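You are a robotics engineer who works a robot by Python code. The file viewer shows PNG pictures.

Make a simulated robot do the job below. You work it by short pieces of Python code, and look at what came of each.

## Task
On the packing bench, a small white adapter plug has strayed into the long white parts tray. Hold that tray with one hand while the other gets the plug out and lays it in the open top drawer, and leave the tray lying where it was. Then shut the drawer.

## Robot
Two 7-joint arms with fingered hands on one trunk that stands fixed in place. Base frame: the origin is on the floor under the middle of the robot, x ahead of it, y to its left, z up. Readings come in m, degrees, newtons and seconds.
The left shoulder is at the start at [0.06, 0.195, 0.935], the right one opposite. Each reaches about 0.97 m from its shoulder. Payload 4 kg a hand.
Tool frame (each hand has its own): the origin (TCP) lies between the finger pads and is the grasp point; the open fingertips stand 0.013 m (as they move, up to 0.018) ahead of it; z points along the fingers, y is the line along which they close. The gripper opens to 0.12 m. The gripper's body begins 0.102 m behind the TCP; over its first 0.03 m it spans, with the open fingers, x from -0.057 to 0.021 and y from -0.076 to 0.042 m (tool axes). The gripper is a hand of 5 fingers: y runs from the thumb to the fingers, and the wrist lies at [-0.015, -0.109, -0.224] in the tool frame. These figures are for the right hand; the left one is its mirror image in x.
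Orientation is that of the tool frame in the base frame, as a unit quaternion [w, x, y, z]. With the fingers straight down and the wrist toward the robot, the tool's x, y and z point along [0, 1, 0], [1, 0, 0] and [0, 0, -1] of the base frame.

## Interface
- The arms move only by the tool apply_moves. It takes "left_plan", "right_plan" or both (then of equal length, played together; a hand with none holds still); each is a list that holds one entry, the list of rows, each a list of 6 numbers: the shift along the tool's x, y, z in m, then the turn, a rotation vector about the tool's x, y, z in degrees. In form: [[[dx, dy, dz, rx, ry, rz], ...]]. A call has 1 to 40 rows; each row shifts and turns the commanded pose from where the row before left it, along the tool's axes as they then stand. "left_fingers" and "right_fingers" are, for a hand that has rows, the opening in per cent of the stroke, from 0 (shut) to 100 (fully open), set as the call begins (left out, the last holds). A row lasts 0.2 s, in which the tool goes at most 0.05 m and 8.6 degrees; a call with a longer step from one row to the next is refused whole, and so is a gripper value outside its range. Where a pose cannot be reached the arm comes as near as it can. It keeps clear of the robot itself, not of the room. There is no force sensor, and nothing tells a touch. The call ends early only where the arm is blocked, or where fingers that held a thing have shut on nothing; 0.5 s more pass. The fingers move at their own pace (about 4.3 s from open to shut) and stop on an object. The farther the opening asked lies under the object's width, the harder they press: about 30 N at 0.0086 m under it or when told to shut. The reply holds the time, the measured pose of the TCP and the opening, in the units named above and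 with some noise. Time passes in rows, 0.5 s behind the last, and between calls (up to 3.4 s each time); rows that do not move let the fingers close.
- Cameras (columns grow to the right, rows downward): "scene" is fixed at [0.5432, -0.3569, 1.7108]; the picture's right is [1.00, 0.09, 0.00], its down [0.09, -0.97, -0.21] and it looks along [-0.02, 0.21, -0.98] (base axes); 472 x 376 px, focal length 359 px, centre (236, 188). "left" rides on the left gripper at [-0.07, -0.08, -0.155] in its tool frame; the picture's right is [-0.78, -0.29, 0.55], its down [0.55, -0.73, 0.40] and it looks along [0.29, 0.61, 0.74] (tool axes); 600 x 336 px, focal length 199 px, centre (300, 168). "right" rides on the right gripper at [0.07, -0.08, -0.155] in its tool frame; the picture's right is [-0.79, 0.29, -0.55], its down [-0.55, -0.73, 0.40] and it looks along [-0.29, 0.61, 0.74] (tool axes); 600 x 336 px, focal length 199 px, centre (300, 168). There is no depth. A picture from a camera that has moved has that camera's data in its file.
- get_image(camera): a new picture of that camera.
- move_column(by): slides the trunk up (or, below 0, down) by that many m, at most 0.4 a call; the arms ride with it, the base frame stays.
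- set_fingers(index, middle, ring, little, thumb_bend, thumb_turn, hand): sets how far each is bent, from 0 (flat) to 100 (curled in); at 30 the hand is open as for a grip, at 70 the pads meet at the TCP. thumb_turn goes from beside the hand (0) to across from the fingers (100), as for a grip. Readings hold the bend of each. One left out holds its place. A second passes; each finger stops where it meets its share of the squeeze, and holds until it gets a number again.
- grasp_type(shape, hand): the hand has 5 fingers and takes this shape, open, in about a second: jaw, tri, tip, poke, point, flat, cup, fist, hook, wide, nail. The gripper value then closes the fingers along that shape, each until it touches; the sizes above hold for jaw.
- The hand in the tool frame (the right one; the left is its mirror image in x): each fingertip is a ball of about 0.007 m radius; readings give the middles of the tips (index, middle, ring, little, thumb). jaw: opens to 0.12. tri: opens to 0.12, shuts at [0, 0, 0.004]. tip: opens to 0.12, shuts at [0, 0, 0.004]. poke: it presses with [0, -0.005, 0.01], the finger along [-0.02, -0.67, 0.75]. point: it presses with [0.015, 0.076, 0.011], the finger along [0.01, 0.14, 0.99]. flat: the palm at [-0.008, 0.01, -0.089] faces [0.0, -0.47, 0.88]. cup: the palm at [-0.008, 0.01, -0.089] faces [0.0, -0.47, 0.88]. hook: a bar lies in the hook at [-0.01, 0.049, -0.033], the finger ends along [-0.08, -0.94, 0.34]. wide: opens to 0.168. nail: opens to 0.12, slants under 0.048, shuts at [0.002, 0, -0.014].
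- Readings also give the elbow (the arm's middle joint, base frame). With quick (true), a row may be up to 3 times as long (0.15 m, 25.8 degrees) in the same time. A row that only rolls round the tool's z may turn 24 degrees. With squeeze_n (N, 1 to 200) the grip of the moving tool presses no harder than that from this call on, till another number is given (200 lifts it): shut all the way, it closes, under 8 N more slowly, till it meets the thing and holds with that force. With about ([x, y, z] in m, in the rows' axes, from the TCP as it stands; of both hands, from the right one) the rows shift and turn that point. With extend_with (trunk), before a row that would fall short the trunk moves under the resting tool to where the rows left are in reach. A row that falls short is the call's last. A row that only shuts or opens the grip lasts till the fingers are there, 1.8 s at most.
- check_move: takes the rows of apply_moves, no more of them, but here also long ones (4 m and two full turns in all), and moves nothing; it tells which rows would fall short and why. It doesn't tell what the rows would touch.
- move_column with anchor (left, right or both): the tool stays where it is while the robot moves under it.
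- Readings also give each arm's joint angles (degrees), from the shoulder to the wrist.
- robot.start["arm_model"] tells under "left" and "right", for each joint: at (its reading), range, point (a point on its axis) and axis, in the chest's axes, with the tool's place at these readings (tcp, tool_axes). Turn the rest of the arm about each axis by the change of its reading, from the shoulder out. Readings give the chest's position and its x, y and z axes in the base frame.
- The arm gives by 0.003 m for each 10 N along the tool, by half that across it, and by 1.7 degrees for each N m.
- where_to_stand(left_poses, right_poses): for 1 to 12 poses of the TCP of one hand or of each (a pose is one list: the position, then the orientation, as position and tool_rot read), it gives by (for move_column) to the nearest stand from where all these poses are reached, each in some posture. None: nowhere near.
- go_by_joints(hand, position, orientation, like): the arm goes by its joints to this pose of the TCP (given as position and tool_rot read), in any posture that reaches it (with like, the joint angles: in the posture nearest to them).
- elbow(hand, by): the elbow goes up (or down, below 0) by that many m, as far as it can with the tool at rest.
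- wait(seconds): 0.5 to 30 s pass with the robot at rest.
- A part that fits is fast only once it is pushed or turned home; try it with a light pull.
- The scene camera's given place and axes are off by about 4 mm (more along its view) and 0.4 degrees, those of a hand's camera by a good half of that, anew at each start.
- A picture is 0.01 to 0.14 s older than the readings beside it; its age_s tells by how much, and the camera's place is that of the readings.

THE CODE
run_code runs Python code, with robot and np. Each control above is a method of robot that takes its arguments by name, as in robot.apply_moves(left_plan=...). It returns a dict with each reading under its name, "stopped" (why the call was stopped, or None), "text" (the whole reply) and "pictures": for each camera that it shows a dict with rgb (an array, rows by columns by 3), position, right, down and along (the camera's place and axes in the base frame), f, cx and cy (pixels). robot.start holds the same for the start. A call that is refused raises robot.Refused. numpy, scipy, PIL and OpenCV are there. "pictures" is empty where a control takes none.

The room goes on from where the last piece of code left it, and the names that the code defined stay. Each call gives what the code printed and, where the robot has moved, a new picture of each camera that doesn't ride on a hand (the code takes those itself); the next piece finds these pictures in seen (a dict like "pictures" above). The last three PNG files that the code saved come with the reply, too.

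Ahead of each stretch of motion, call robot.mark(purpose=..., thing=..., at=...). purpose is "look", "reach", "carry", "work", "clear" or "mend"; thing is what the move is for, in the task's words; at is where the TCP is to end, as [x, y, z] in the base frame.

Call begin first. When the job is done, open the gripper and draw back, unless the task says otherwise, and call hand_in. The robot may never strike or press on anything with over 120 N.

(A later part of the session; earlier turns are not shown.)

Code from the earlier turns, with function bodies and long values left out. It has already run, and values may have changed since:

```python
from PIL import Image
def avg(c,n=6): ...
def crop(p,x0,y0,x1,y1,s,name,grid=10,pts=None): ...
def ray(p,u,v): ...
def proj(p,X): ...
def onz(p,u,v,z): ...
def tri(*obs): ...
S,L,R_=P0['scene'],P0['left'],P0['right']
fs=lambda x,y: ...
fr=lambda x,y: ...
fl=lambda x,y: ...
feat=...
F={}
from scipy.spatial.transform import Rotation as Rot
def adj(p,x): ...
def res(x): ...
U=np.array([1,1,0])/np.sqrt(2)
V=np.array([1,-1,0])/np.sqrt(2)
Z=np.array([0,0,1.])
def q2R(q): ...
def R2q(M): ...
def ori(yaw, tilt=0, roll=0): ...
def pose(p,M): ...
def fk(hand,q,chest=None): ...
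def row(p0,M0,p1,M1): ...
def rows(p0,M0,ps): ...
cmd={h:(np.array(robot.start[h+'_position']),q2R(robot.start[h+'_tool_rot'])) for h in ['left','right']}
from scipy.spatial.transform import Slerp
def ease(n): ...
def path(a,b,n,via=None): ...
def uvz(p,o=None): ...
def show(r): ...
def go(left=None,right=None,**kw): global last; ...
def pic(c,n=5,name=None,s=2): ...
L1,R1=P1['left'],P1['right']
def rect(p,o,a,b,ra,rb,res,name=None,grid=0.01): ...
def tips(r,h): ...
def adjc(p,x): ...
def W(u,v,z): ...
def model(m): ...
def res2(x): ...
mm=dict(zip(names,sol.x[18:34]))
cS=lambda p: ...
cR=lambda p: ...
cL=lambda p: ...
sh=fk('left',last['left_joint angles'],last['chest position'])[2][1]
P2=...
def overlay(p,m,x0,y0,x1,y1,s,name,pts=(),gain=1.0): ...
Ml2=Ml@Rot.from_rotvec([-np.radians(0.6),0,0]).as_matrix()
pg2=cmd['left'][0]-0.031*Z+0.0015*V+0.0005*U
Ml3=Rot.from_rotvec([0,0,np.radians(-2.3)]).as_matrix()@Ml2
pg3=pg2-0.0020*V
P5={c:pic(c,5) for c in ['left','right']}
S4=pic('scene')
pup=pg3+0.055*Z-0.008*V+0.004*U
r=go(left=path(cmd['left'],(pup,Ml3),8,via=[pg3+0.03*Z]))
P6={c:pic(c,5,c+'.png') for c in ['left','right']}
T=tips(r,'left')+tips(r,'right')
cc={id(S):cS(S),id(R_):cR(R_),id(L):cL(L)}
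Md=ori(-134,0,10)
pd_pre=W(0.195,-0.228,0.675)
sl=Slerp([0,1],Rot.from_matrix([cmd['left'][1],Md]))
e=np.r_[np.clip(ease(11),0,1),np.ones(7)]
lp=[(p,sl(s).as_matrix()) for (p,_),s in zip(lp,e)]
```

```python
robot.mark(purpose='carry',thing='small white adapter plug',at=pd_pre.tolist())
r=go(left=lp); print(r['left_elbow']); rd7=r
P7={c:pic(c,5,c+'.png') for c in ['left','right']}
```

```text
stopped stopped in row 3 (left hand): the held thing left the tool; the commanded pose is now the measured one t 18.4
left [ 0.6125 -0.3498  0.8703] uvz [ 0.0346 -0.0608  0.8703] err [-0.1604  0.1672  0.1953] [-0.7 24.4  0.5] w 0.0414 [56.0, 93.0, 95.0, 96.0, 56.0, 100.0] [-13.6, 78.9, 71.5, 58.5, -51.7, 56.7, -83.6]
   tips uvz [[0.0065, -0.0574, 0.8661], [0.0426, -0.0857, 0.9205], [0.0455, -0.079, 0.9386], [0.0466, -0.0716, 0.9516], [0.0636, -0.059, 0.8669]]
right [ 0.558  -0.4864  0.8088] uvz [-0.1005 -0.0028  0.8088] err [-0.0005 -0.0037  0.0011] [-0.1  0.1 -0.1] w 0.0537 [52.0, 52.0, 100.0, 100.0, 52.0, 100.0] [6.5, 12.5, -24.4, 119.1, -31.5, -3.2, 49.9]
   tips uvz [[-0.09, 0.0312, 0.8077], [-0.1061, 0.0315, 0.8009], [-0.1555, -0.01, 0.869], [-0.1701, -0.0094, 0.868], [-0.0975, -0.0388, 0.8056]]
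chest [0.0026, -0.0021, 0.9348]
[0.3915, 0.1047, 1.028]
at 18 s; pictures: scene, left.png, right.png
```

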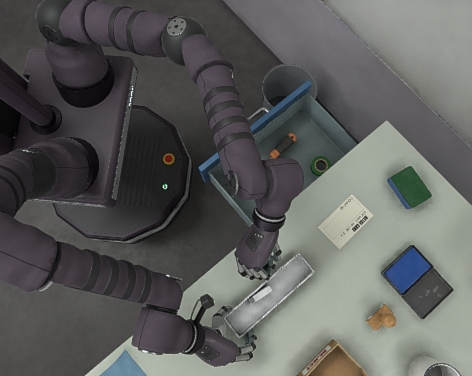

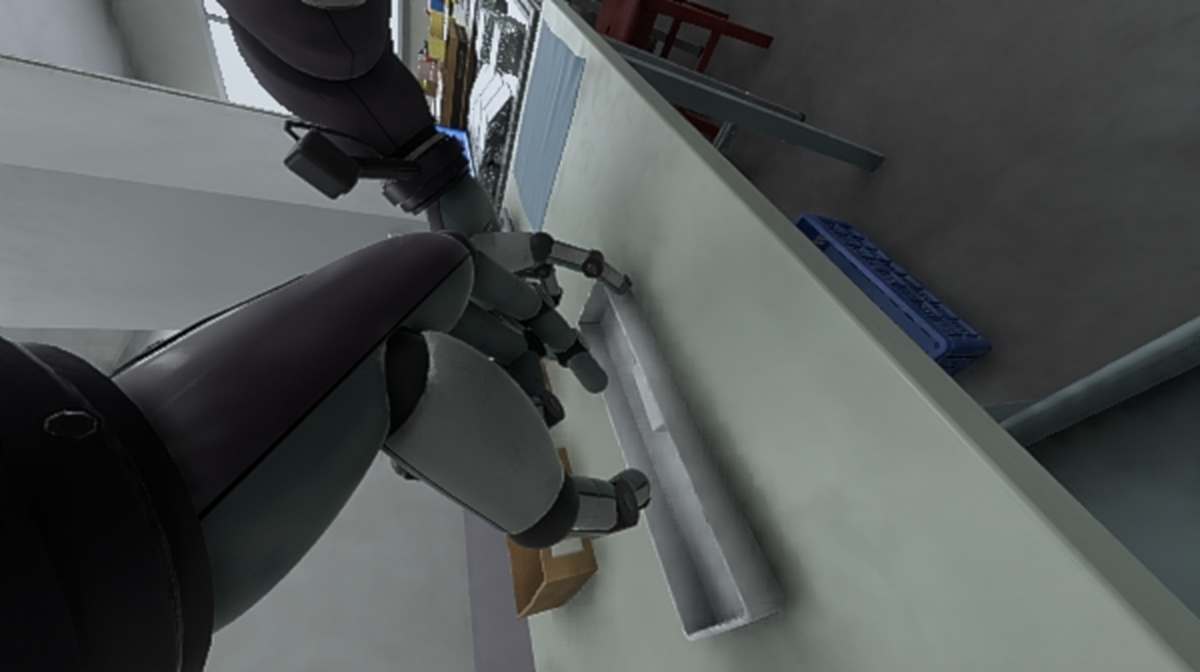

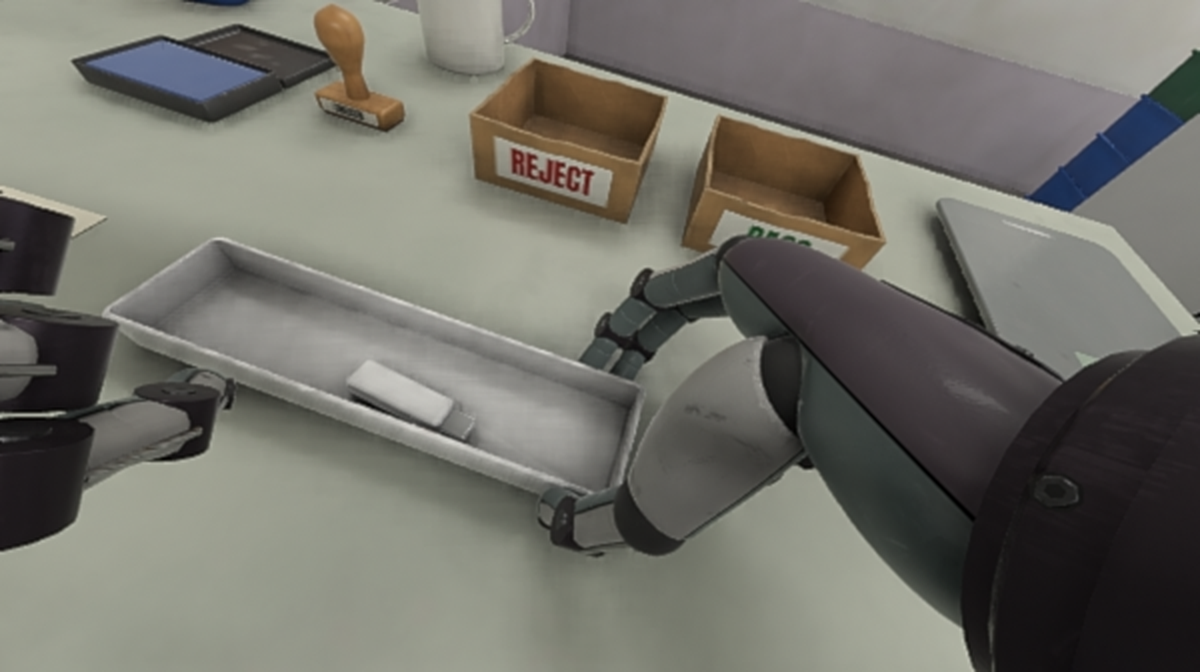

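```python
cmd['left']=(np.array(rd7['left_position']),q2R(rd7['left_tool_rot']))
S7=pic('scene',8); R7=pic('right',8); L7=P7['left']
rect(cR(R7),W(0,0,0.8045),-U,V,(-0.06,0.09),(-0.045,0.045),0.00015,'a.png')
rect(cS(S7),W(0,0,0.8045),-U,V,(-0.06,0.09),(-0.045,0.045),0.00015,'b.png')
a=rect(cR(R7),W(0,0,0.8145),-U,V,(-0.13,0.13),(-0.045,0.045),0.0002)
b=rect(cS(S7),W(0,0,0.8145),-U,V,(-0.13,0.13),(-0.045,0.045),0.0002)
Image.fromarray(np.vstack([np.array(a),np.array(b)])).save('c.png')
```

```text
at 18 s; pictures: a.png, b.png, c.png
```

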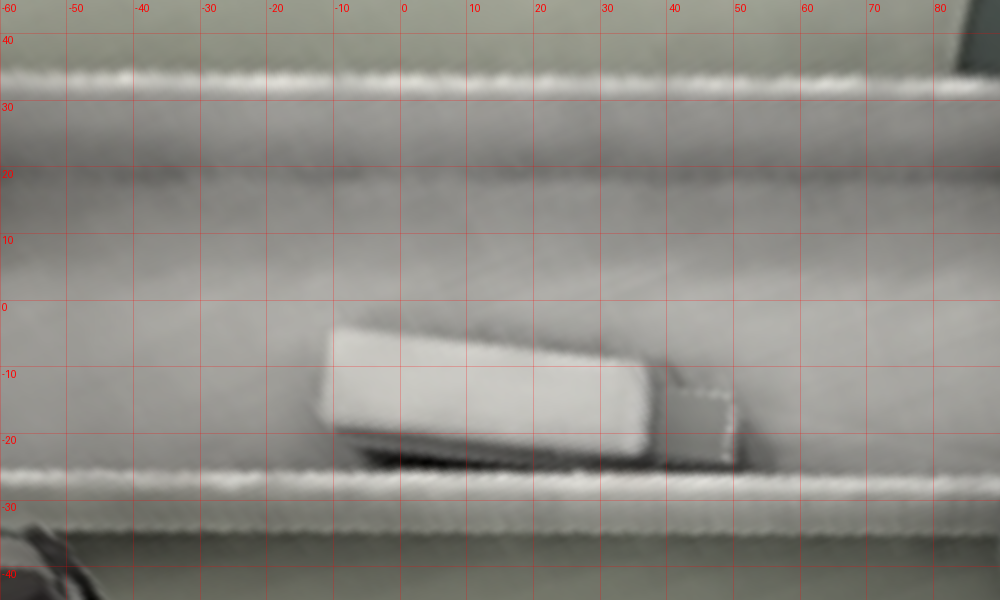

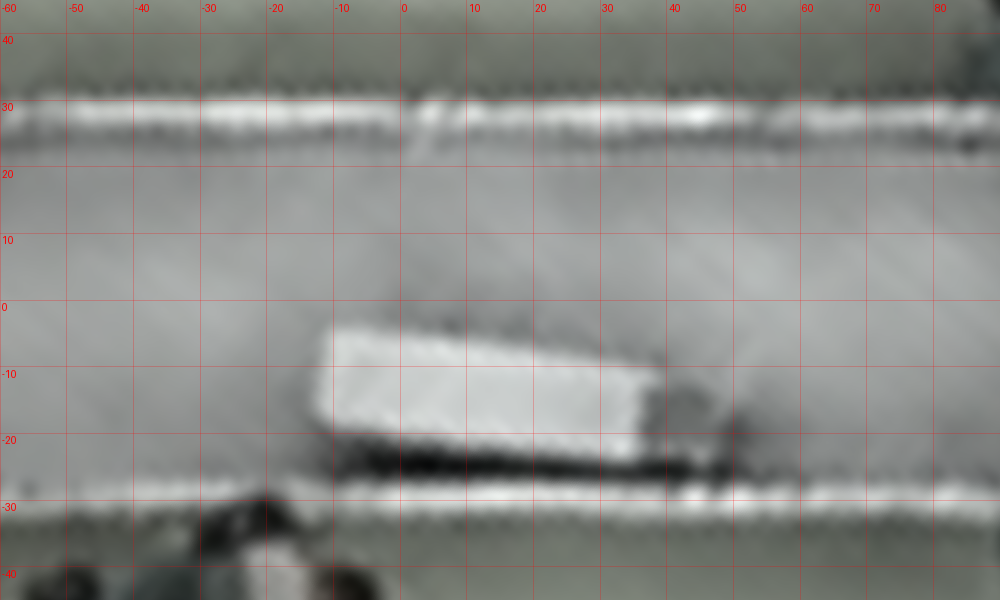

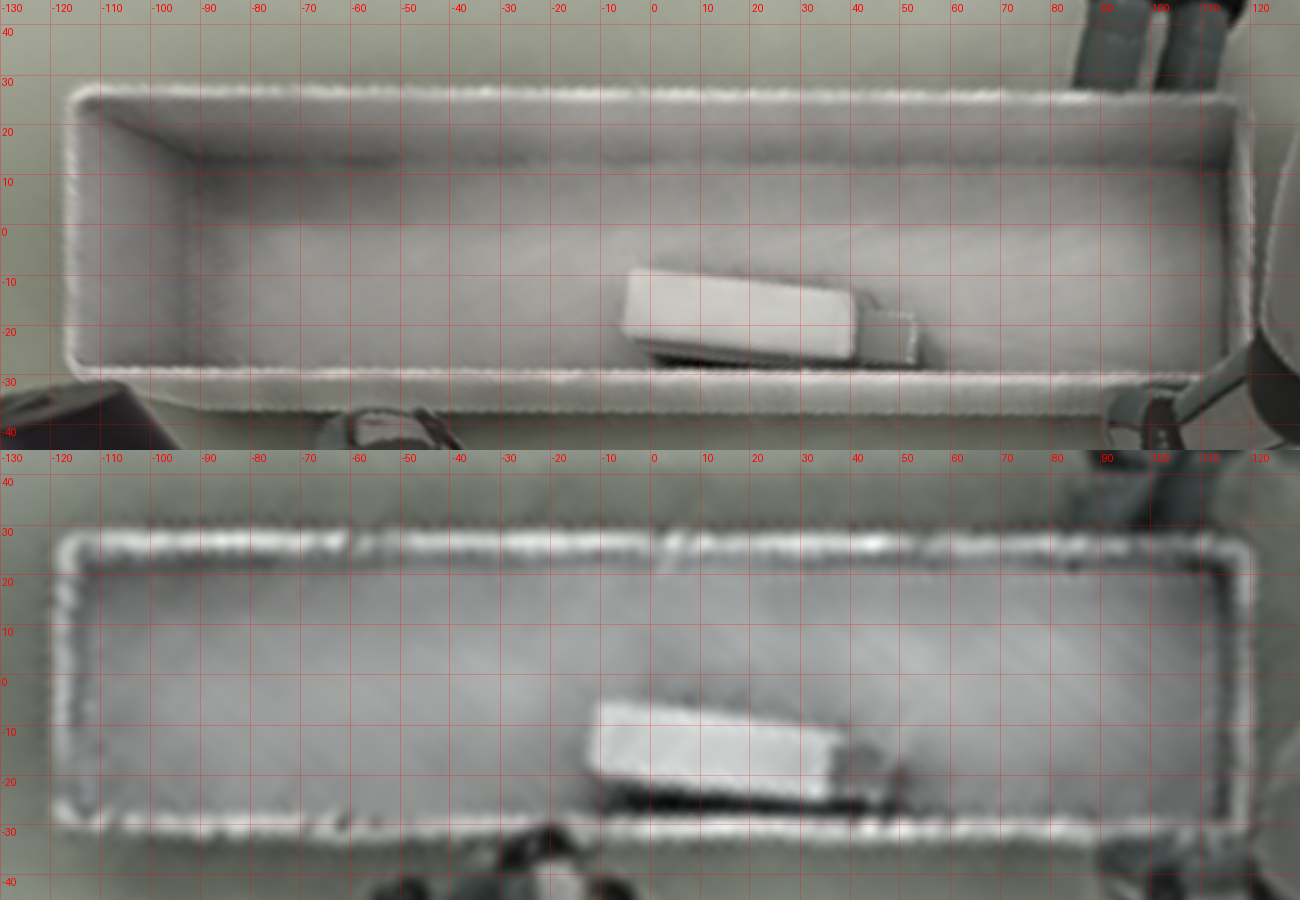

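```python
def tile(lst,name):
    ims=[]
    for p,b,s,g in lst:
        a=np.clip(p['rgb']*float(g),0,255).astype(np.uint8)
        ims.append(Image.fromarray(a).crop(b).resize(((b[2]-b[0])*s,(b[3]-b[1])*s),Image.BICUBIC))
    o=Image.new('RGB',(sum(i.width for i in ims),max(i.height for i in ims))); x=0
    for i in ims: o.paste(i,(x,0)); x+=i.width
    o.save(name)
tile([(P5['right'],(205,175,260,225),12,1.5),(P6['right'],(185,145,245,195),12,1.5)],'a.png')
tile([(P2['left'],(280,80,335,130),12,1.8),(L1,(435,160,515,220),9,1.8)],'b.png')
tile([(R7,(85,175,130,215),14,1.6),(P6['left'],(275,165,320,210),14,1.8)],'c.png')
```

```text
at 18 s; pictures: a.png, b.png, c.png
```

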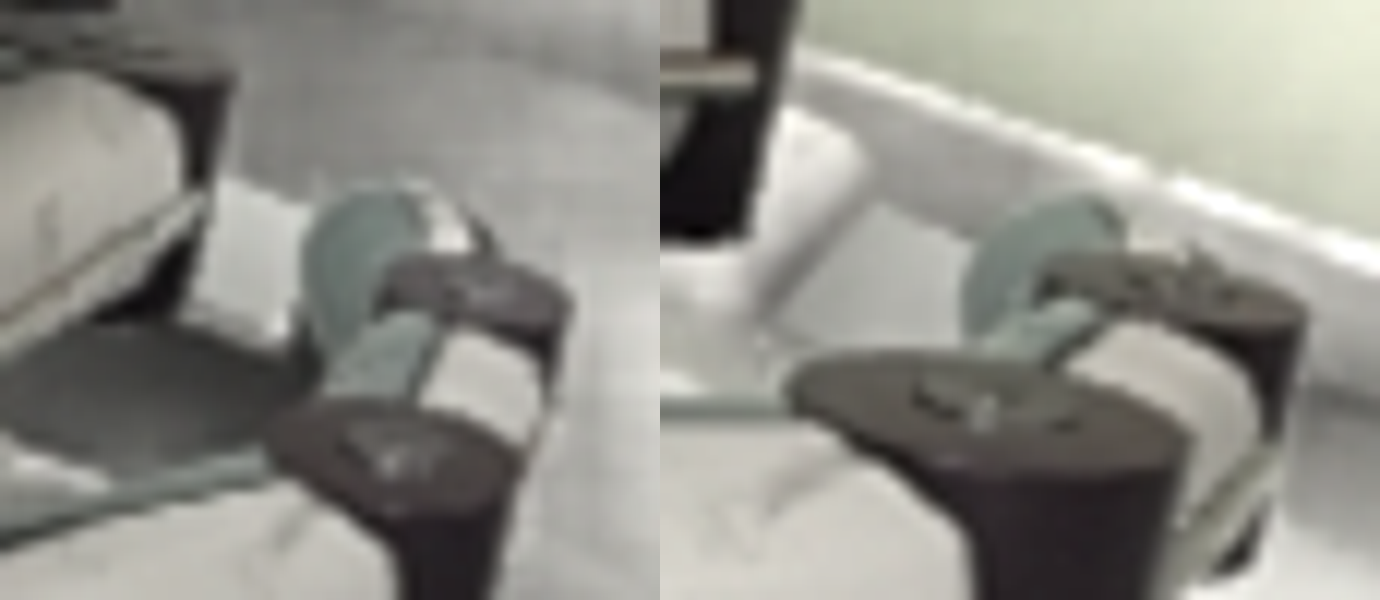

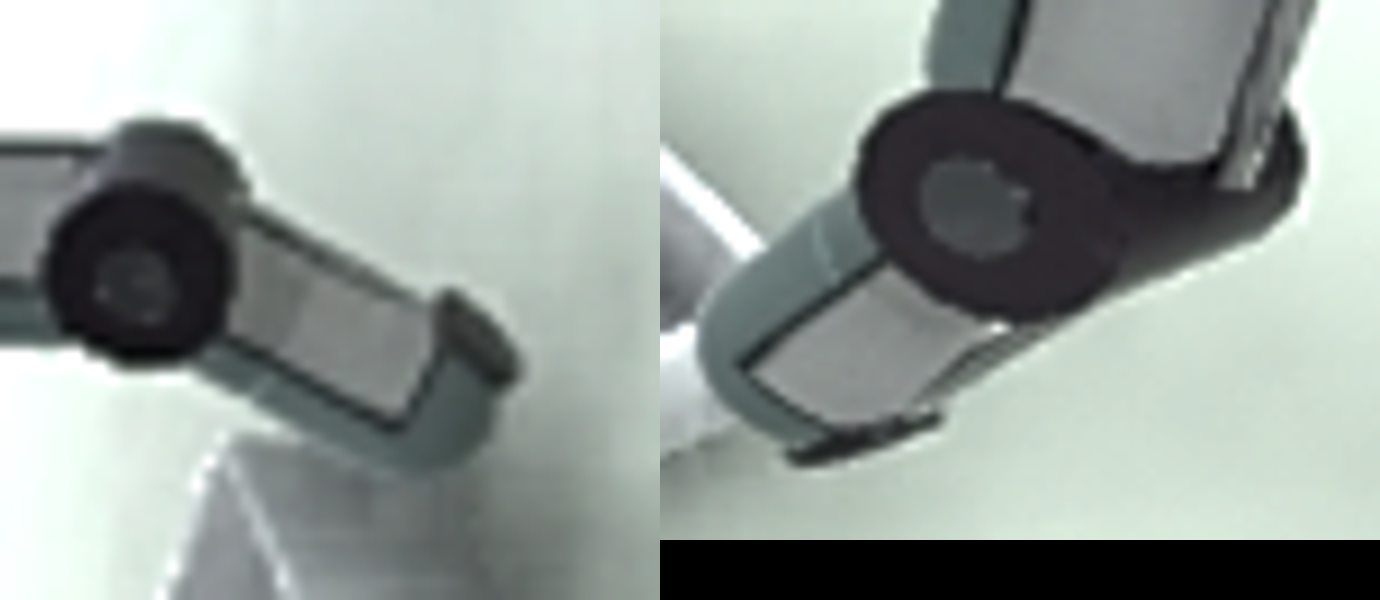

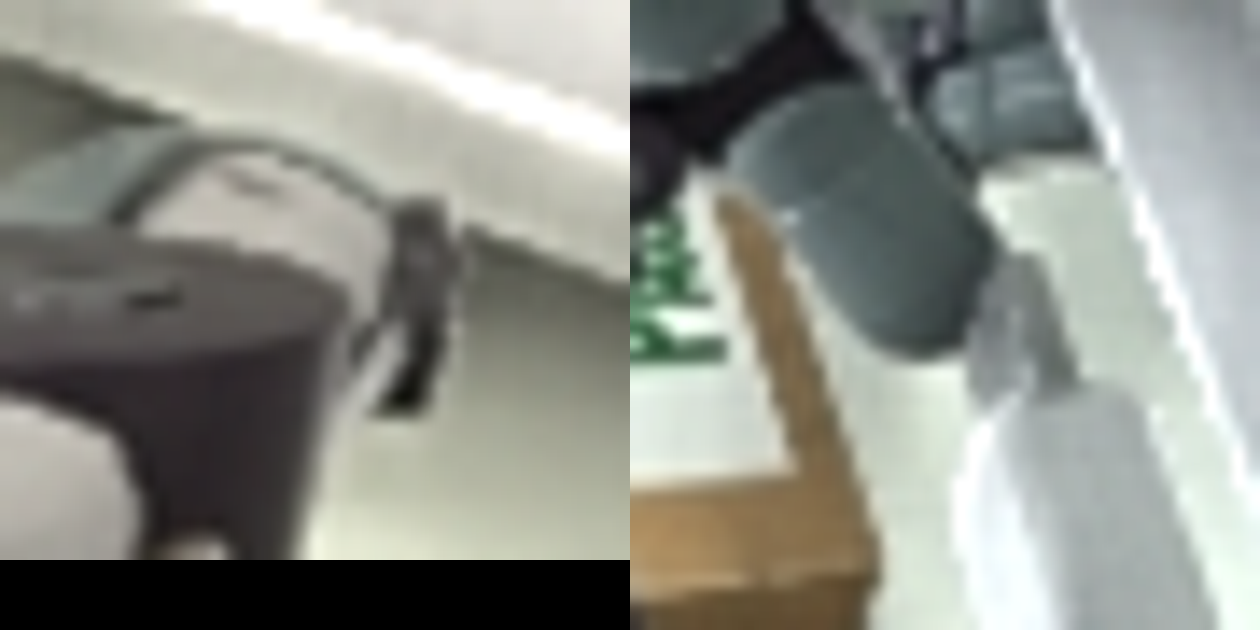

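```python
import math
def sim(pts,phis,mun=0.3,mub=1.0,muw=0.5,off=(0,0),nail=True):
    th=math.radians(5.8); x,y=-0.0128,-0.0140; vx=vy=w=0; m=0.012; I=m*(0.049**2+0.015**2)/12*1.2
    dt=1e-4; Tt=0.9; k=3000; hb,hw=0.0245,0.0074; mem={}
    cs=[(hb,hw),(hb,-hw),(-hb,hw),(-hb,-hw),(-0.037,0.0055),(-0.037,-0.0055)]
    s=np.linspace(0,1,len(pts)); n=int(Tt/dt); t=np.linspace(0,1,n+1)
    FX=np.interp(t,s,[p[0] for p in pts])+off[0]; FY=np.interp(t,s,[p[1] for p in pts])+off[1]; PH=np.radians(np.interp(t,s,phis)); fmax=0
    for i in range(n):
        fx,fy,ph=FX[i],FY[i],PH[i]; ux,uy=(FX[i+1]-fx)/dt,(FY[i+1]-fy)/dt
        c,sn=math.cos(th),math.sin(th); Fx=Fy=Tq=0; con=[]
        dx,dy=-math.sin(ph),math.cos(ph); ex,ey=dy,-dx
        for j,(a,b) in enumerate(cs):
            rx,ry=a*c-b*sn,a*sn+b*c; px,py=x+rx,y+ry
            if j<4:
                qx,qy=vx-w*ry,vy+w*rx; q=math.hypot(qx,qy)+1e-3; f=muw*m*9.8/4/q; Fx-=f*qx;Fy-=f*qy;Tq-=f*(rx*qy-ry*qx)
            if py<-0.0287: con.append((j,px,py,0,1,-0.0287-py,muw,0,0))
            if py>0.0248: con.append((j,px,py,0,-1,py-0.0248,muw,0,0))
            if nail and j<2:
                d=(px-fx)*dx+(py-fy)*dy; e=(px-fx)*ex+(py-fy)*ey
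                if 0.007<d<0.0088 and abs(e)<0.0053: con.append((10+j,px,py,dx,dy,0.0088-d,mun,ux,uy))
        bl=[(fx,fy,0.007,mub)]+([(fx+0.0083*dx+g*0.005*ex,fy+0.0083*dy+g*0.005*ey,0.0005,mun) for g in(1,-1)] if nail else [])
        for j,(bx,by,r,mu) in enumerate(bl):
            a=(bx-x)*c+(by-y)*sn;b=-(bx-x)*sn+(by-y)*c; a2=max(-hb,min(hb,a));b2=max(-hw,min(hw,b))
            px,py=x+a2*c-b2*sn,y+a2*sn+b2*c; d=math.hypot(px-bx,py-by)
            if 1e-9<d<r: con.append((20+j,px,py,(px-bx)/d,(py-by)/d,r-d,mu,ux,uy))
        nm={}
        for key,px,py,nx,ny,pen,mu,ox,oy in con:
            rx,ry=px-x,py-y; qx,qy=vx-w*ry-ox,vy+w*rx-oy
            fn=max(0,k*pen-3*(qx*nx+qy*ny)); vt=-qx*ny+qy*nx
            ft=max(-mu*fn,min(mu*fn,mem.get(key,0)-k*vt*dt)); nm[key]=ft; ft=max(-mu*fn,min(mu*fn,ft-3*vt))
            gx,gy=fn*nx-ft*ny,fn*ny+ft*nx; Fx+=gx;Fy+=gy;Tq+=rx*gy-ry*gx; fmax=max(fmax,fn)
        mem=nm; vx+=Fx/m*dt;vy+=Fy/m*dt;w+=Tq/I*dt;x+=vx*dt;y+=vy*dt;th+=w*dt
    return (round(x*1000),round(y*1000),round(math.degrees(th)),round(fmax,1))
cands={'A':([(0.024,-0.0205),(0.0195,-0.0202),(0.0155,-0.012),(0.011,-0.003),(0.005,0.006)],[62,62,58,52,46]),
       'B':([(0.024,-0.0205),(0.0190,-0.0202),(0.0135,-0.012),(0.007,-0.003),(-0.001,0.006)],[62,62,58,52,46]),
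       'C':([(0.024,-0.0205),(0.0190,-0.0202),(0.0135,-0.012),(0.009,-0.003),(0.003,0.006)],[62,62,60,58,56])}
for nme,(pts,ph) in cands.items():
    for kw in [dict(mun=0.15),dict(mun=0.4),dict(mun=0.9),dict(mun=0.4,muw=0.9),dict(nail=False)]:
        print(nme,kw,[sim(pts,ph,off=o,**kw) for o in [(0,0),(0.001,0.0012),(-0.001,0.0025)]])
```

```text
A {'mun': 0.15} [(-28, -1, 40, np.float64(0.1)), (-26, -2, 37, np.float64(0.1)), (-22, -13, 7, np.float64(0.1))]
A {'mun': 0.4} [(-28, -2, 38, np.float64(0.1)), (-23, -8, 21, np.float64(0.1)), (-23, -11, 12, np.float64(0.1))]
A {'mun': 0.9} [(-28, -2, 37, np.float64(0.1)), (-24, -6, 26, np.float64(0.1)), (-25, -6, 25, np.float64(0.1))]
A {'mun': 0.4, 'muw': 0.9} [(-28, -2, 38, np.float64(0.2)), (-23, -8, 21, np.float64(0.2)), (-23, -11, 12, np.float64(0.2))]
A {'nail': False} [(-26, -2, 37, np.float64(0.1)), (-23, -5, 31, np.float64(0.1)), (-27, -2, 37, np.float64(0.1))]
B {'mun': 0.15} [(-31, 0, 42, np.float64(0.1)), (-31, 0, 43, np.float64(0.1)), (-29, -9, 20, np.float64(0.1))]
B {'mun': 0.4} [(-34, -1, 40, np.float64(0.1)), (-29, -8, 24, np.float64(0.1)), (-29, -9, 19, np.float64(0.1))]
B {'mun': 0.9} [(-35, -1, 38, np.float64(0.1)), (-31, -4, 34, np.float64(0.1)), (-32, -3, 34, np.float64(0.1))]
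B {'mun': 0.4, 'muw': 0.9} [(-34, -1, 40, np.float64(0.2)), (-29, -8, 24, np.float64(0.2)), (-29, -9, 19, np.float64(0.2))]
B {'nail': False} [(-32, -2, 38, np.float64(0.1)), (-31, -2, 36, np.float64(0.2)), (-33, -2, 38, np.float64(0.1))]
C {'mun': 0.15} [(-29, -1, 39, np.float64(0.1)), (-29, -1, 39, np.float64(0.1)), (-25, -13, 8, np.float64(0.1))]
C {'mun': 0.4} [(-30, -2, 38, np.float64(0.1)), (-30, -2, 38, np.float64(0.1)), (-27, -10, 16, np.float64(0.1))]
C {'mun': 0.9} [(-30, -2, 38, np.float64(0.1)), (-30, -2, 38, np.float64(0.1)), (-29, -5, 28, np.float64(0.1))]
C {'mun': 0.4, 'muw': 0.9} [(-30, -2, 38, np.float64(0.2)), (-30, -2, 38, np.float64(0.2)), (-27, -9, 17, np.float64(0.2))]
C {'nail': False} [(-28, -2, 38, np.float64(0.1)), (-27, -2, 36, np.float64(0.2)), (-29, -2, 38, np.float64(0.1))]
at 18 s; pictures: none, as the robot has not moved
```

```python
def wd(p,M): return float(np.linalg.norm(p+M@[0.015,-0.109,-0.224]-sh))
def at_index(u,v,z,phi,it=(0,0.0395,0.0047),tilt=0,D=0.701):
    for roll in np.arange(0,45,0.25):
        M=ori(-45-phi,tilt,roll); p=W(u,v,z)-M@np.array(it)
        if wd(p,M)<=D: break
    return p,M,roll
p1,M1,ro=at_index(0.027,-0.0188,0.8033,62); print(uvz(p1),ro)
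print([at_index(u,v,0.803,f)[2] for (u,v),f in zip(*cands['C'])])
lp=path(cmd['left'],(p1,M1),11,via=[p1+0.065*Z+0.001*V,p1+0.045*Z+0.002*V,p1+0.02*Z+0.002*V])
sl=Slerp([0,1],Rot.from_matrix([cmd['left'][1],M1])); e=np.r_[np.clip(ease(6),0,1),np.ones(5)]
lp=[(p,sl(s).as_matrix()) for (p,_),s in zip(lp,e)]
for p,M in lp: print('idx',uvz(p+M@[0,0.0395,0.0047]),'th',uvz(p+M@[0,-0.04,0.0035]),round(wd(p,M),3))
ck=robot.check_move(left_plan=[rows(*cmd['left'],lp)])['text'];print(ck)
if ck.startswith('every'):
    robot.mark(purpose='mend',thing='small white adapter plug',at=p1.tolist())
    r=go(left=lp,left_fingers=54); print(r['left_fingertips'])
    R8=pic('right',6);S8=pic('scene',6);L8=pic('left',5,'left.png')
    T=tips(r,'left')
    overlay(cR(R8),None,110,150,260,250,8,'a.png',T,1.2)
    a=rect(cR(R8),W(0,0,0.8035),-U,V,(-0.07,0.07),(-0.045,0.025),0.00014)
    b=rect(cS(S8),W(0,0,0.8035),-U,V,(-0.07,0.07),(-0.045,0.025),0.00014)
    Image.fromarray(np.vstack([np.array(a),np.array(b)])).save('b.png')
```

```text
[ 0.0611 -0.0388  0.8077] 20.25
[np.float64(19.75), np.float64(19.75), np.float64(20.75), np.float64(22.0), np.float64(23.5)]
idx [-0.0001 -0.052   0.867 ] th [ 0.0793 -0.0571  0.867 ] 0.685
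idx [ 0.0064 -0.0435  0.8663] th [ 0.085  -0.0555  0.8659] 0.69
idx [ 0.0132 -0.0346  0.8634] th [ 0.0901 -0.0546  0.863 ] 0.696
idx [ 0.0191 -0.0268  0.858 ] th [ 0.0935 -0.0547  0.8579] 0.701
idx [ 0.0234 -0.0212  0.8501] th [ 0.0953 -0.0553  0.8507] 0.705
idx [ 0.026  -0.0181  0.8406] th [ 0.096  -0.0558  0.8417] 0.707
idx [ 0.0267 -0.0176  0.8308] th [ 0.0967 -0.0553  0.8319] 0.706
idx [ 0.0269 -0.0176  0.8214] th [ 0.0969 -0.0553  0.8225] 0.705
idx [ 0.027  -0.018   0.8133] th [ 0.097  -0.0557  0.8144] 0.703
idx [ 0.027  -0.0185  0.8071] th [ 0.097  -0.0561  0.8082] 0.702
idx [ 0.027  -0.0188  0.8033] th [ 0.097  -0.0565  0.8044] 0.701
every row is in reach
left fingertips at the last pose, as now bent (base frame): [[0.641, -0.374, 0.802], [0.638, -0.335, 0.862], [0.65, -0.337, 0.877], [0.659, -0.339, 0.888], [0.657, -0.319, 0.803]]
stopped None t 21.1
left [ 0.6457 -0.3461  0.8068] uvz [ 0.0607 -0.04    0.8068] err [-0.0004 -0.0012 -0.0009] [ 0.1  0.1 -0. ] w 0.0647 [48.0, 93.0, 95.0, 96.0, 48.0, 100.0] [-22.1, 81.2, 57.4, 48.1, -54.7, 51.5, -54.5]
   tips uvz [[0.0272, -0.0204, 0.8027], [0.0618, -0.054, 0.8616], [0.0693, -0.0457, 0.8776], [0.0749, -0.037, 0.8884], [0.0973, -0.058, 0.8032]]
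right [ 0.5579 -0.4864  0.8088] uvz [-0.1006 -0.0028  0.8088] err [-0.0006 -0.0037  0.0011] [-0.1  0.1 -0.1] w 0.0535 [52.0, 52.0, 100.0, 100.0, 52.0, 100.0] [6.4, 12.5, -24.5, 119.1, -31.4, -3.2, 49.8]
   tips uvz [[-0.0901, 0.0312, 0.8077], [-0.1062, 0.0314, 0.8009], [-0.1556, -0.0101, 0.869], [-0.1702, -0.0095, 0.868], [-0.0976, -0.0388, 0.8056]]
chest [0.0025, -0.0022, 0.9349]
[[0.0, 0.0388, 0.0043], [0.0079, -0.0077, -0.0555], [0.0237, -0.0104, -0.0667], [0.0371, -0.0113, -0.0732], [-0.0001, -0.0407, 0.0039]]
at 21 s; pictures: scene, left.png, a.png, b.png
```

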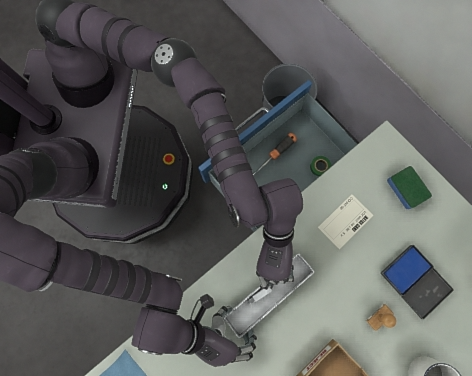

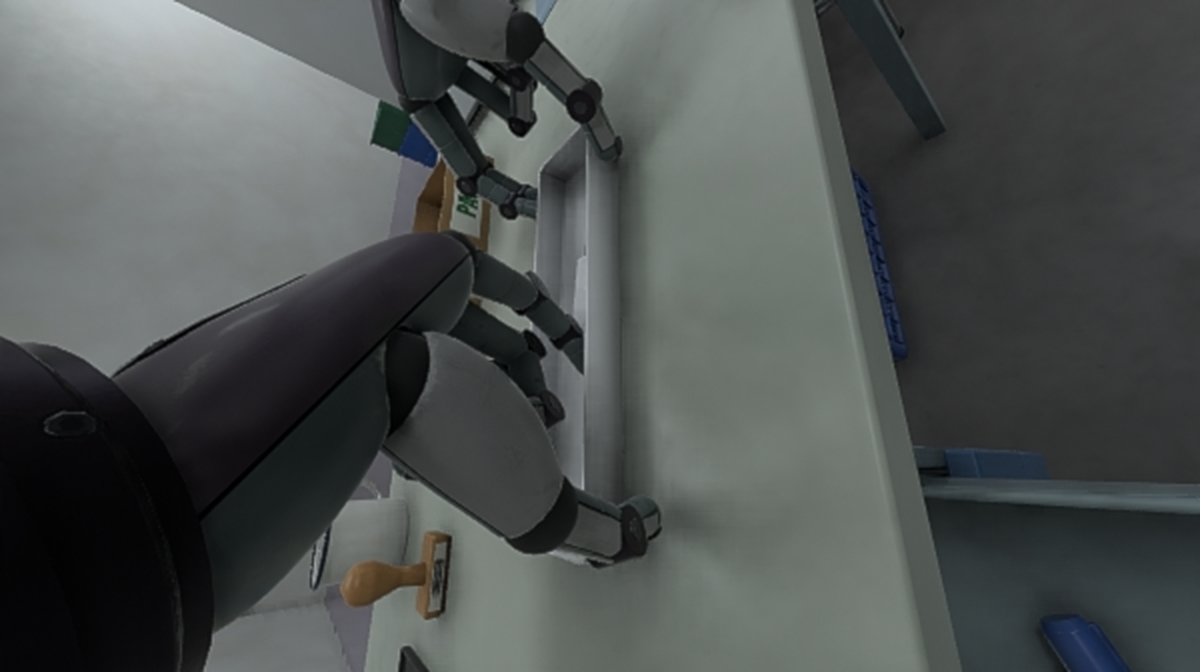

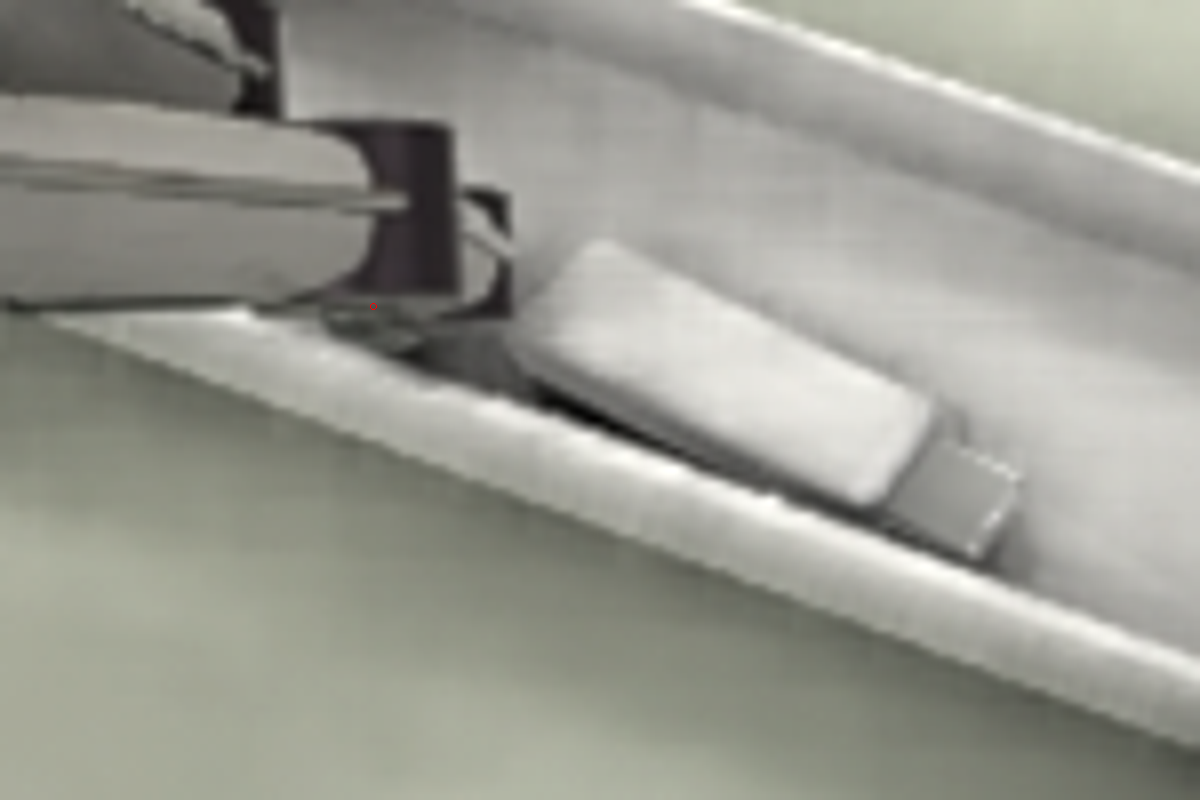

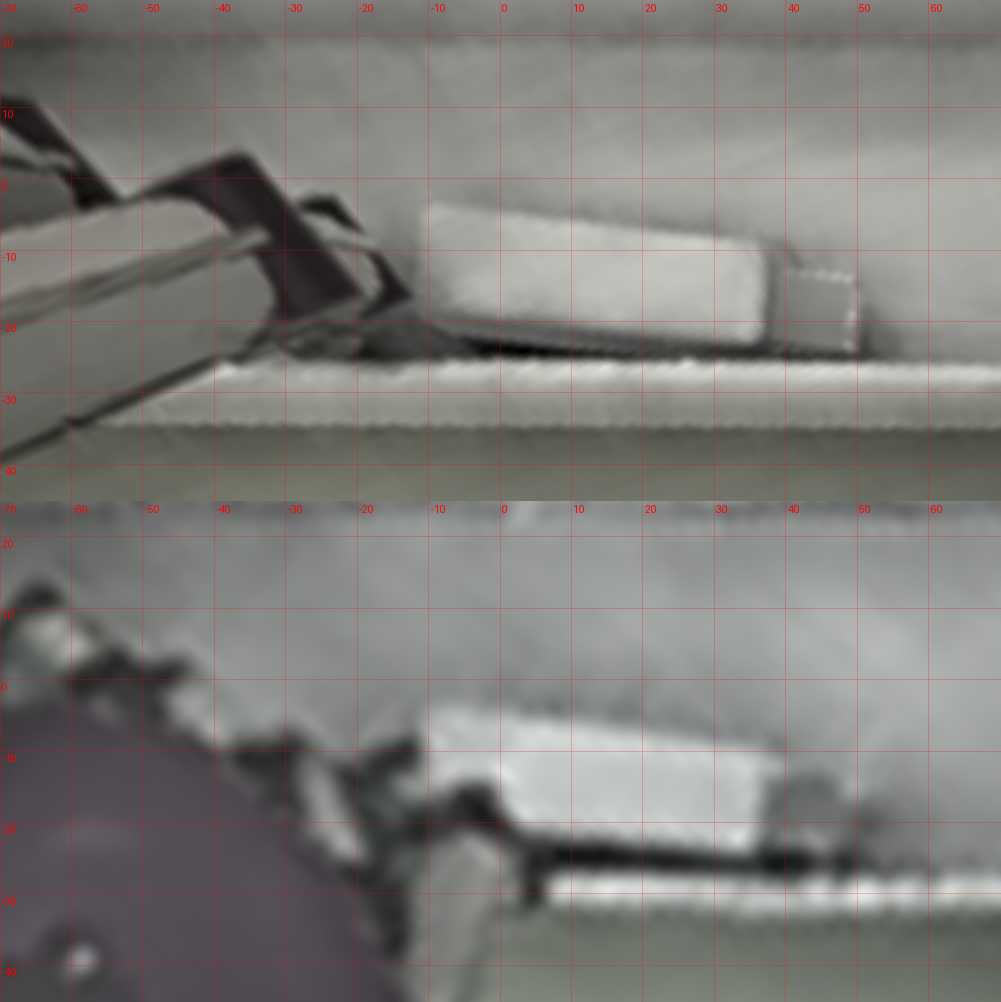

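```python
OFF=np.array([-0.0002,0.0016,0.0006])  # commanded minus measured index tip (u,v,z)
def idxpose(u,v,phi,z=0.8030):
    p,M,_=at_index(u+OFF[0],v+OFF[1],z+OFF[2],phi); return p,M
lp=[idxpose(*a) for a in [(0.023,-0.0207,62),(0.0185,-0.0205,62),(0.0155,-0.0165,61),(0.0130,-0.0115,60),(0.0108,-0.007,59)]]
robot.mark(purpose='mend',thing='small white adapter plug',at=lp[-1][0].tolist())
r=go(left=lp)
def look(z=0.8040,ra=(-0.05,0.09)):
    global R8,S8,L8
    R8=pic('right',6);S8=pic('scene',6);L8=pic('left',5,'left.png')
    a=rect(cR(R8),W(0,0,z),-U,V,ra,(-0.04,0.04),0.00014)
    b=rect(cS(S8),W(0,0,z),-U,V,ra,(-0.04,0.04),0.00014)
    Image.fromarray(np.vstack([np.array(a),np.array(b)])).save('b.png')
look()
```

```text
stopped None t 22.6
left [ 0.6425 -0.3668  0.8089] uvz [ 0.0438 -0.0276  0.8089] err [ 0.0003 -0.0003  0.0009] [-0.2 -0.   0.2] w 0.0668 [48.0, 93.0, 95.0, 96.0, 48.0, 100.0] [-24.8, 81.5, 54.8, 47.7, -56.1, 48.3, -49.9]
   tips uvz [[0.0107, -0.0058, 0.8044], [0.0438, -0.0429, 0.8634], [0.0515, -0.0352, 0.8796], [0.0574, -0.0271, 0.8906], [0.0795, -0.0472, 0.8052]]
right [ 0.558  -0.4864  0.8088] uvz [-0.1005 -0.0028  0.8088] err [-0.0005 -0.0037  0.0011] [-0.1  0.1 -0.1] w 0.0535 [52.0, 52.0, 100.0, 100.0, 52.0, 100.0] [6.4, 12.5, -24.5, 119.1, -31.4, -3.2, 49.8]
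   tips uvz [[-0.09, 0.0312, 0.8077], [-0.1061, 0.0315, 0.8009], [-0.1553, -0.0091, 0.8693], [-0.1712, -0.0082, 0.8687], [-0.098, -0.0399, 0.8059]]
chest [0.0025, -0.0023, 0.9348]
at 23 s; pictures: scene, left.png, b.png
```

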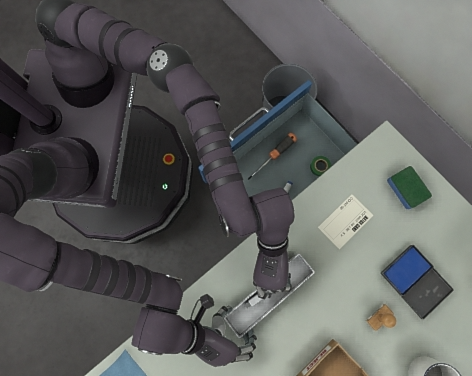

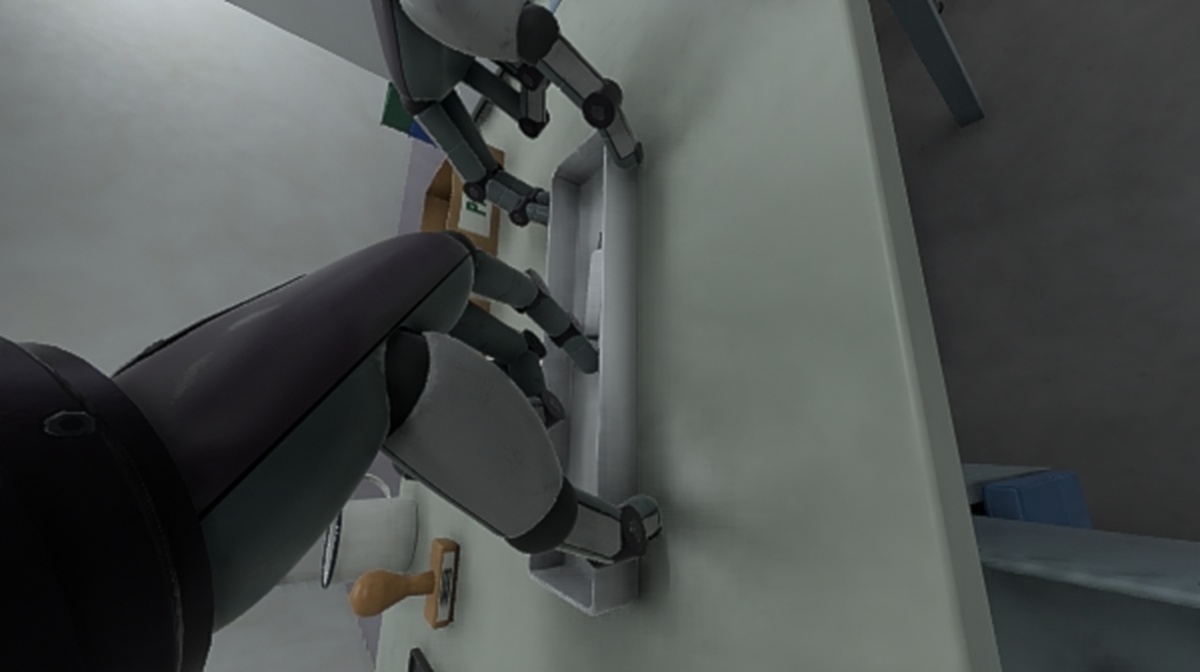

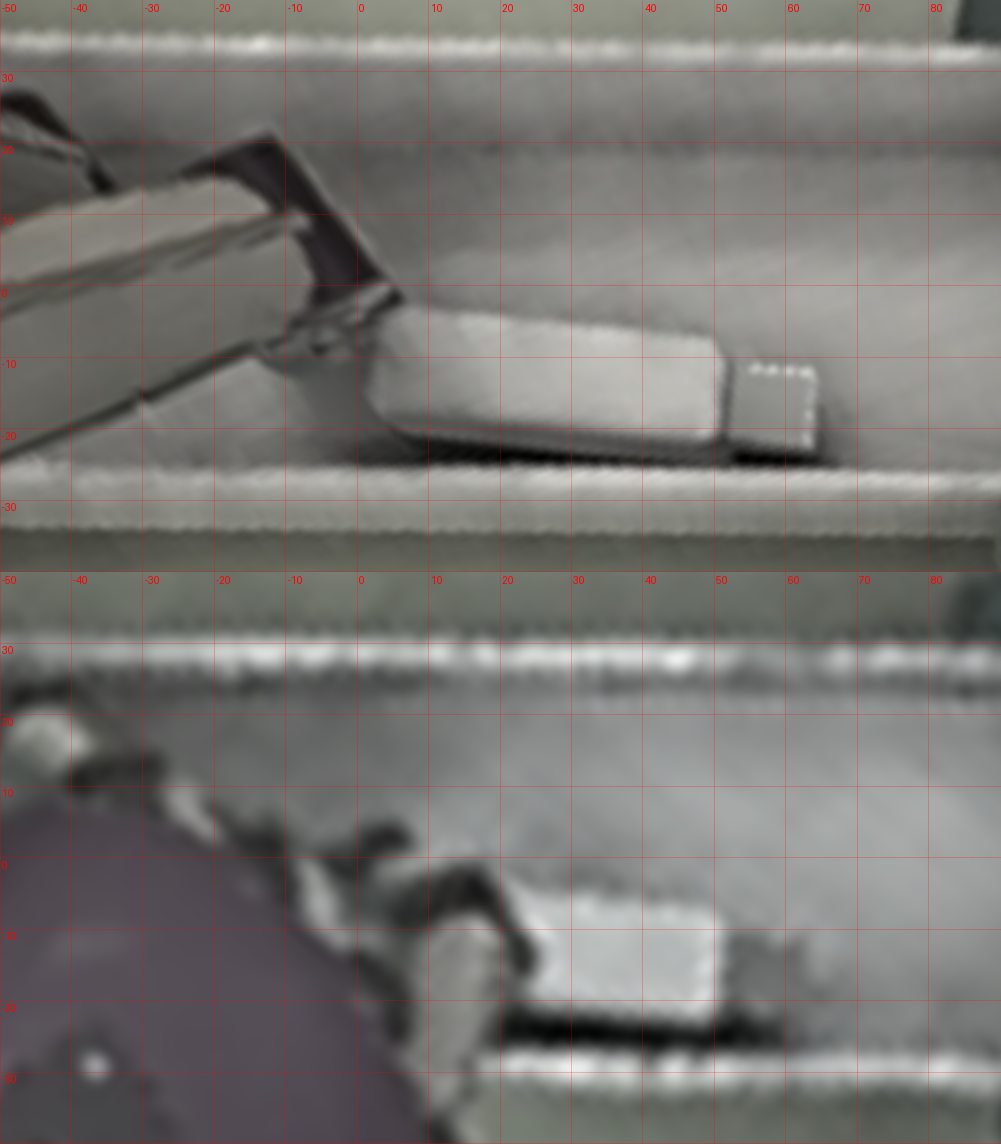

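```python
Ma=ori(-53,-2,10)
pa=W(-0.027,-0.0125,0.838)-Ma@[-0.004,0.10,-0.003]
p0=cmd['left'][0]
lp=path(cmd['left'],(pa,Ma),13,via=[p0+0.035*Z+0.003*U,p0+0.05*Z,pa+0.01*Z+0.02*V+0.02*U])
sl=Slerp([0,1],Rot.from_matrix([cmd['left'][1],Ma])); e=np.r_[np.zeros(3),np.clip(ease(10),0,1)]
lp=[(p,sl(s).as_matrix()) for (p,_),s in zip(lp,e)]
for p,M in lp: print('idx',uvz(p+M@[0,0.0395,0.0047]),'th',uvz(p+M@[0,-0.04,0.0035]),'cam',uvz(p+M@[-0.07,-0.08,-0.155]),round(wd(p,M),3))
ck=robot.check_move(left_plan=[rows(*cmd['left'],lp)])['text'];print(ck)
if ck.startswith('every'):
    robot.mark(purpose='mend',thing='small white adapter plug',at=pa.tolist())
    r=go(left=lp)
    r=last=robot.set_fingers(index=14,hand='left'); show(r); print(r['left_fingertips'])
    look()
    pl=np.array(r['left_position']);M=q2R(r['left_tool_rot'])
    rect(cR(R8),pl+M[:,0]*r['left_fingertips'][0][0],M[:,1],-M[:,2],(-0.06,0.14),(-0.03,0.08),0.00018,'c.png')
```

```text
idx [ 0.011  -0.0054  0.8087] th [ 0.0789 -0.0467  0.8098] cam [ 0.0495 -0.1734  0.9311] 0.702
idx [ 0.0113 -0.0056  0.8158] th [ 0.0793 -0.0469  0.817 ] cam [ 0.0498 -0.1736  0.9382] 0.702
idx [ 0.0112 -0.0065  0.8237] th [ 0.0791 -0.0478  0.8249] cam [ 0.0497 -0.1745  0.9461] 0.703
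idx [ 0.0111 -0.0074  0.8314] th [ 0.077  -0.0519  0.8323] cam [ 0.0426 -0.1761  0.9548] 0.7
idx [ 0.0102 -0.0099  0.8378] th [ 0.0726 -0.0592  0.8384] cam [ 0.0307 -0.179   0.963 ] 0.695
idx [ 0.0083 -0.015   0.8422] th [ 0.0657 -0.0701  0.8427] cam [ 0.0147 -0.1834  0.9699] 0.686
idx [ 0.0052 -0.023   0.8445] th [ 0.0562 -0.084   0.8449] cam [-0.0042 -0.1888  0.9751] 0.675
idx [ 0.0014 -0.0331  0.8445] th [ 0.0449 -0.0996  0.8452] cam [-0.0245 -0.1944  0.9787] 0.664
idx [-0.0028 -0.0442  0.843 ] th [ 0.0327 -0.1153  0.8442] cam [-0.0443 -0.1989  0.9809] 0.653
idx [-0.0067 -0.0546  0.8404] th [ 0.0209 -0.1291  0.8423] cam [-0.0621 -0.2014  0.982 ] 0.644
idx [-0.0098 -0.063   0.8375] th [ 0.0105 -0.1398  0.8402] cam [-0.0765 -0.2016  0.9825] 0.639
idx [-0.012  -0.0687  0.835 ] th [ 0.0025 -0.1468  0.8384] cam [-0.0869 -0.2002  0.9825] 0.636
idx [-0.0133 -0.0719  0.8332] th [-0.0025 -0.1505  0.8372] cam [-0.0931 -0.1986  0.9824] 0.635
every row is in reach
left fingertips at the last pose, as now bent (base frame): [[0.571, -0.376, 0.832], [0.542, -0.341, 0.895], [0.552, -0.332, 0.907], [0.561, -0.324, 0.917], [0.523, -0.312, 0.835]]
stopped None t 25.8
left [ 0.5454 -0.3442  0.8363] uvz [-0.0088 -0.1122  0.8363] err [-0.0002 -0.0013 -0.0029] [-0.2  0.2 -0.1] w 0.0668 [48.0, 93.0, 95.0, 96.0, 47.0, 100.0] [-40.0, 59.8, 22.4, 78.3, -66.3, 39.8, 38.6]
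   tips uvz [[-0.0135, -0.074, 0.8302], [-0.01, -0.1184, 0.8925], [0.0037, -0.1187, 0.9064], [0.0158, -0.1177, 0.9152], [-0.0026, -0.1525, 0.8337]]
right [ 0.558  -0.4865  0.8089] uvz [-0.1006 -0.0027  0.8089] err [-0.0006 -0.0036  0.0012] [-0.1  0.1 -0.1] w 0.0536 [52.0, 52.0, 100.0, 100.0, 52.0, 100.0] [6.4, 12.5, -24.5, 119.0, -31.4, -3.1, 49.8]
   tips uvz [[-0.0901, 0.0313, 0.8078], [-0.1062, 0.0315, 0.801], [-0.1553, -0.009, 0.8694], [-0.1713, -0.0081, 0.8688], [-0.0981, -0.0382, 0.805]]
chest [0.0022, -0.0023, 0.9345]
stopped None t 27.1
left [ 0.5454 -0.3443  0.8364] uvz [-0.0089 -0.1121  0.8364] err [-0.0002 -0.0012 -0.0028] [-0.2  0.2 -0.1] w 0.0856 [35.0, 93.0, 95.0, 96.0, 46.0, 100.0] [-40.0, 59.8, 22.4, 78.3, -66.3, 39.9, 38.5]
   tips uvz [[-0.0221, -0.0542, 0.8281], [-0.0101, -0.1183, 0.8926], [0.0037, -0.1187, 0.9065], [0.0157, -0.1176, 0.9153], [-0.0027, -0.1525, 0.8338]]
right [ 0.558  -0.4865  0.8089] uvz [-0.1006 -0.0027  0.8089] err [-0.0006 -0.0036  0.0012] [-0.1  0.1 -0.1] w 0.0536 [52.0, 52.0, 100.0, 100.0, 52.0, 100.0] [6.4, 12.5, -24.5, 119.0, -31.4, -3.1, 49.8]
   tips uvz [[-0.0901, 0.0313, 0.8078], [-0.1062, 0.0315, 0.801], [-0.1553, -0.009, 0.8694], [-0.1713, -0.0081, 0.8688], [-0.0981, -0.0382, 0.805]]
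chest [0.0023, -0.0023, 0.9344]
[[-0.0061, 0.0595, 0.0054], [0.0079, -0.0077, -0.0555], [0.0237, -0.0104, -0.0667], [0.0371, -0.0113, -0.0732], [-0.0001, -0.0407, 0.0039]]
at 27 s; pictures: scene, left.png, b.png, c.png
```

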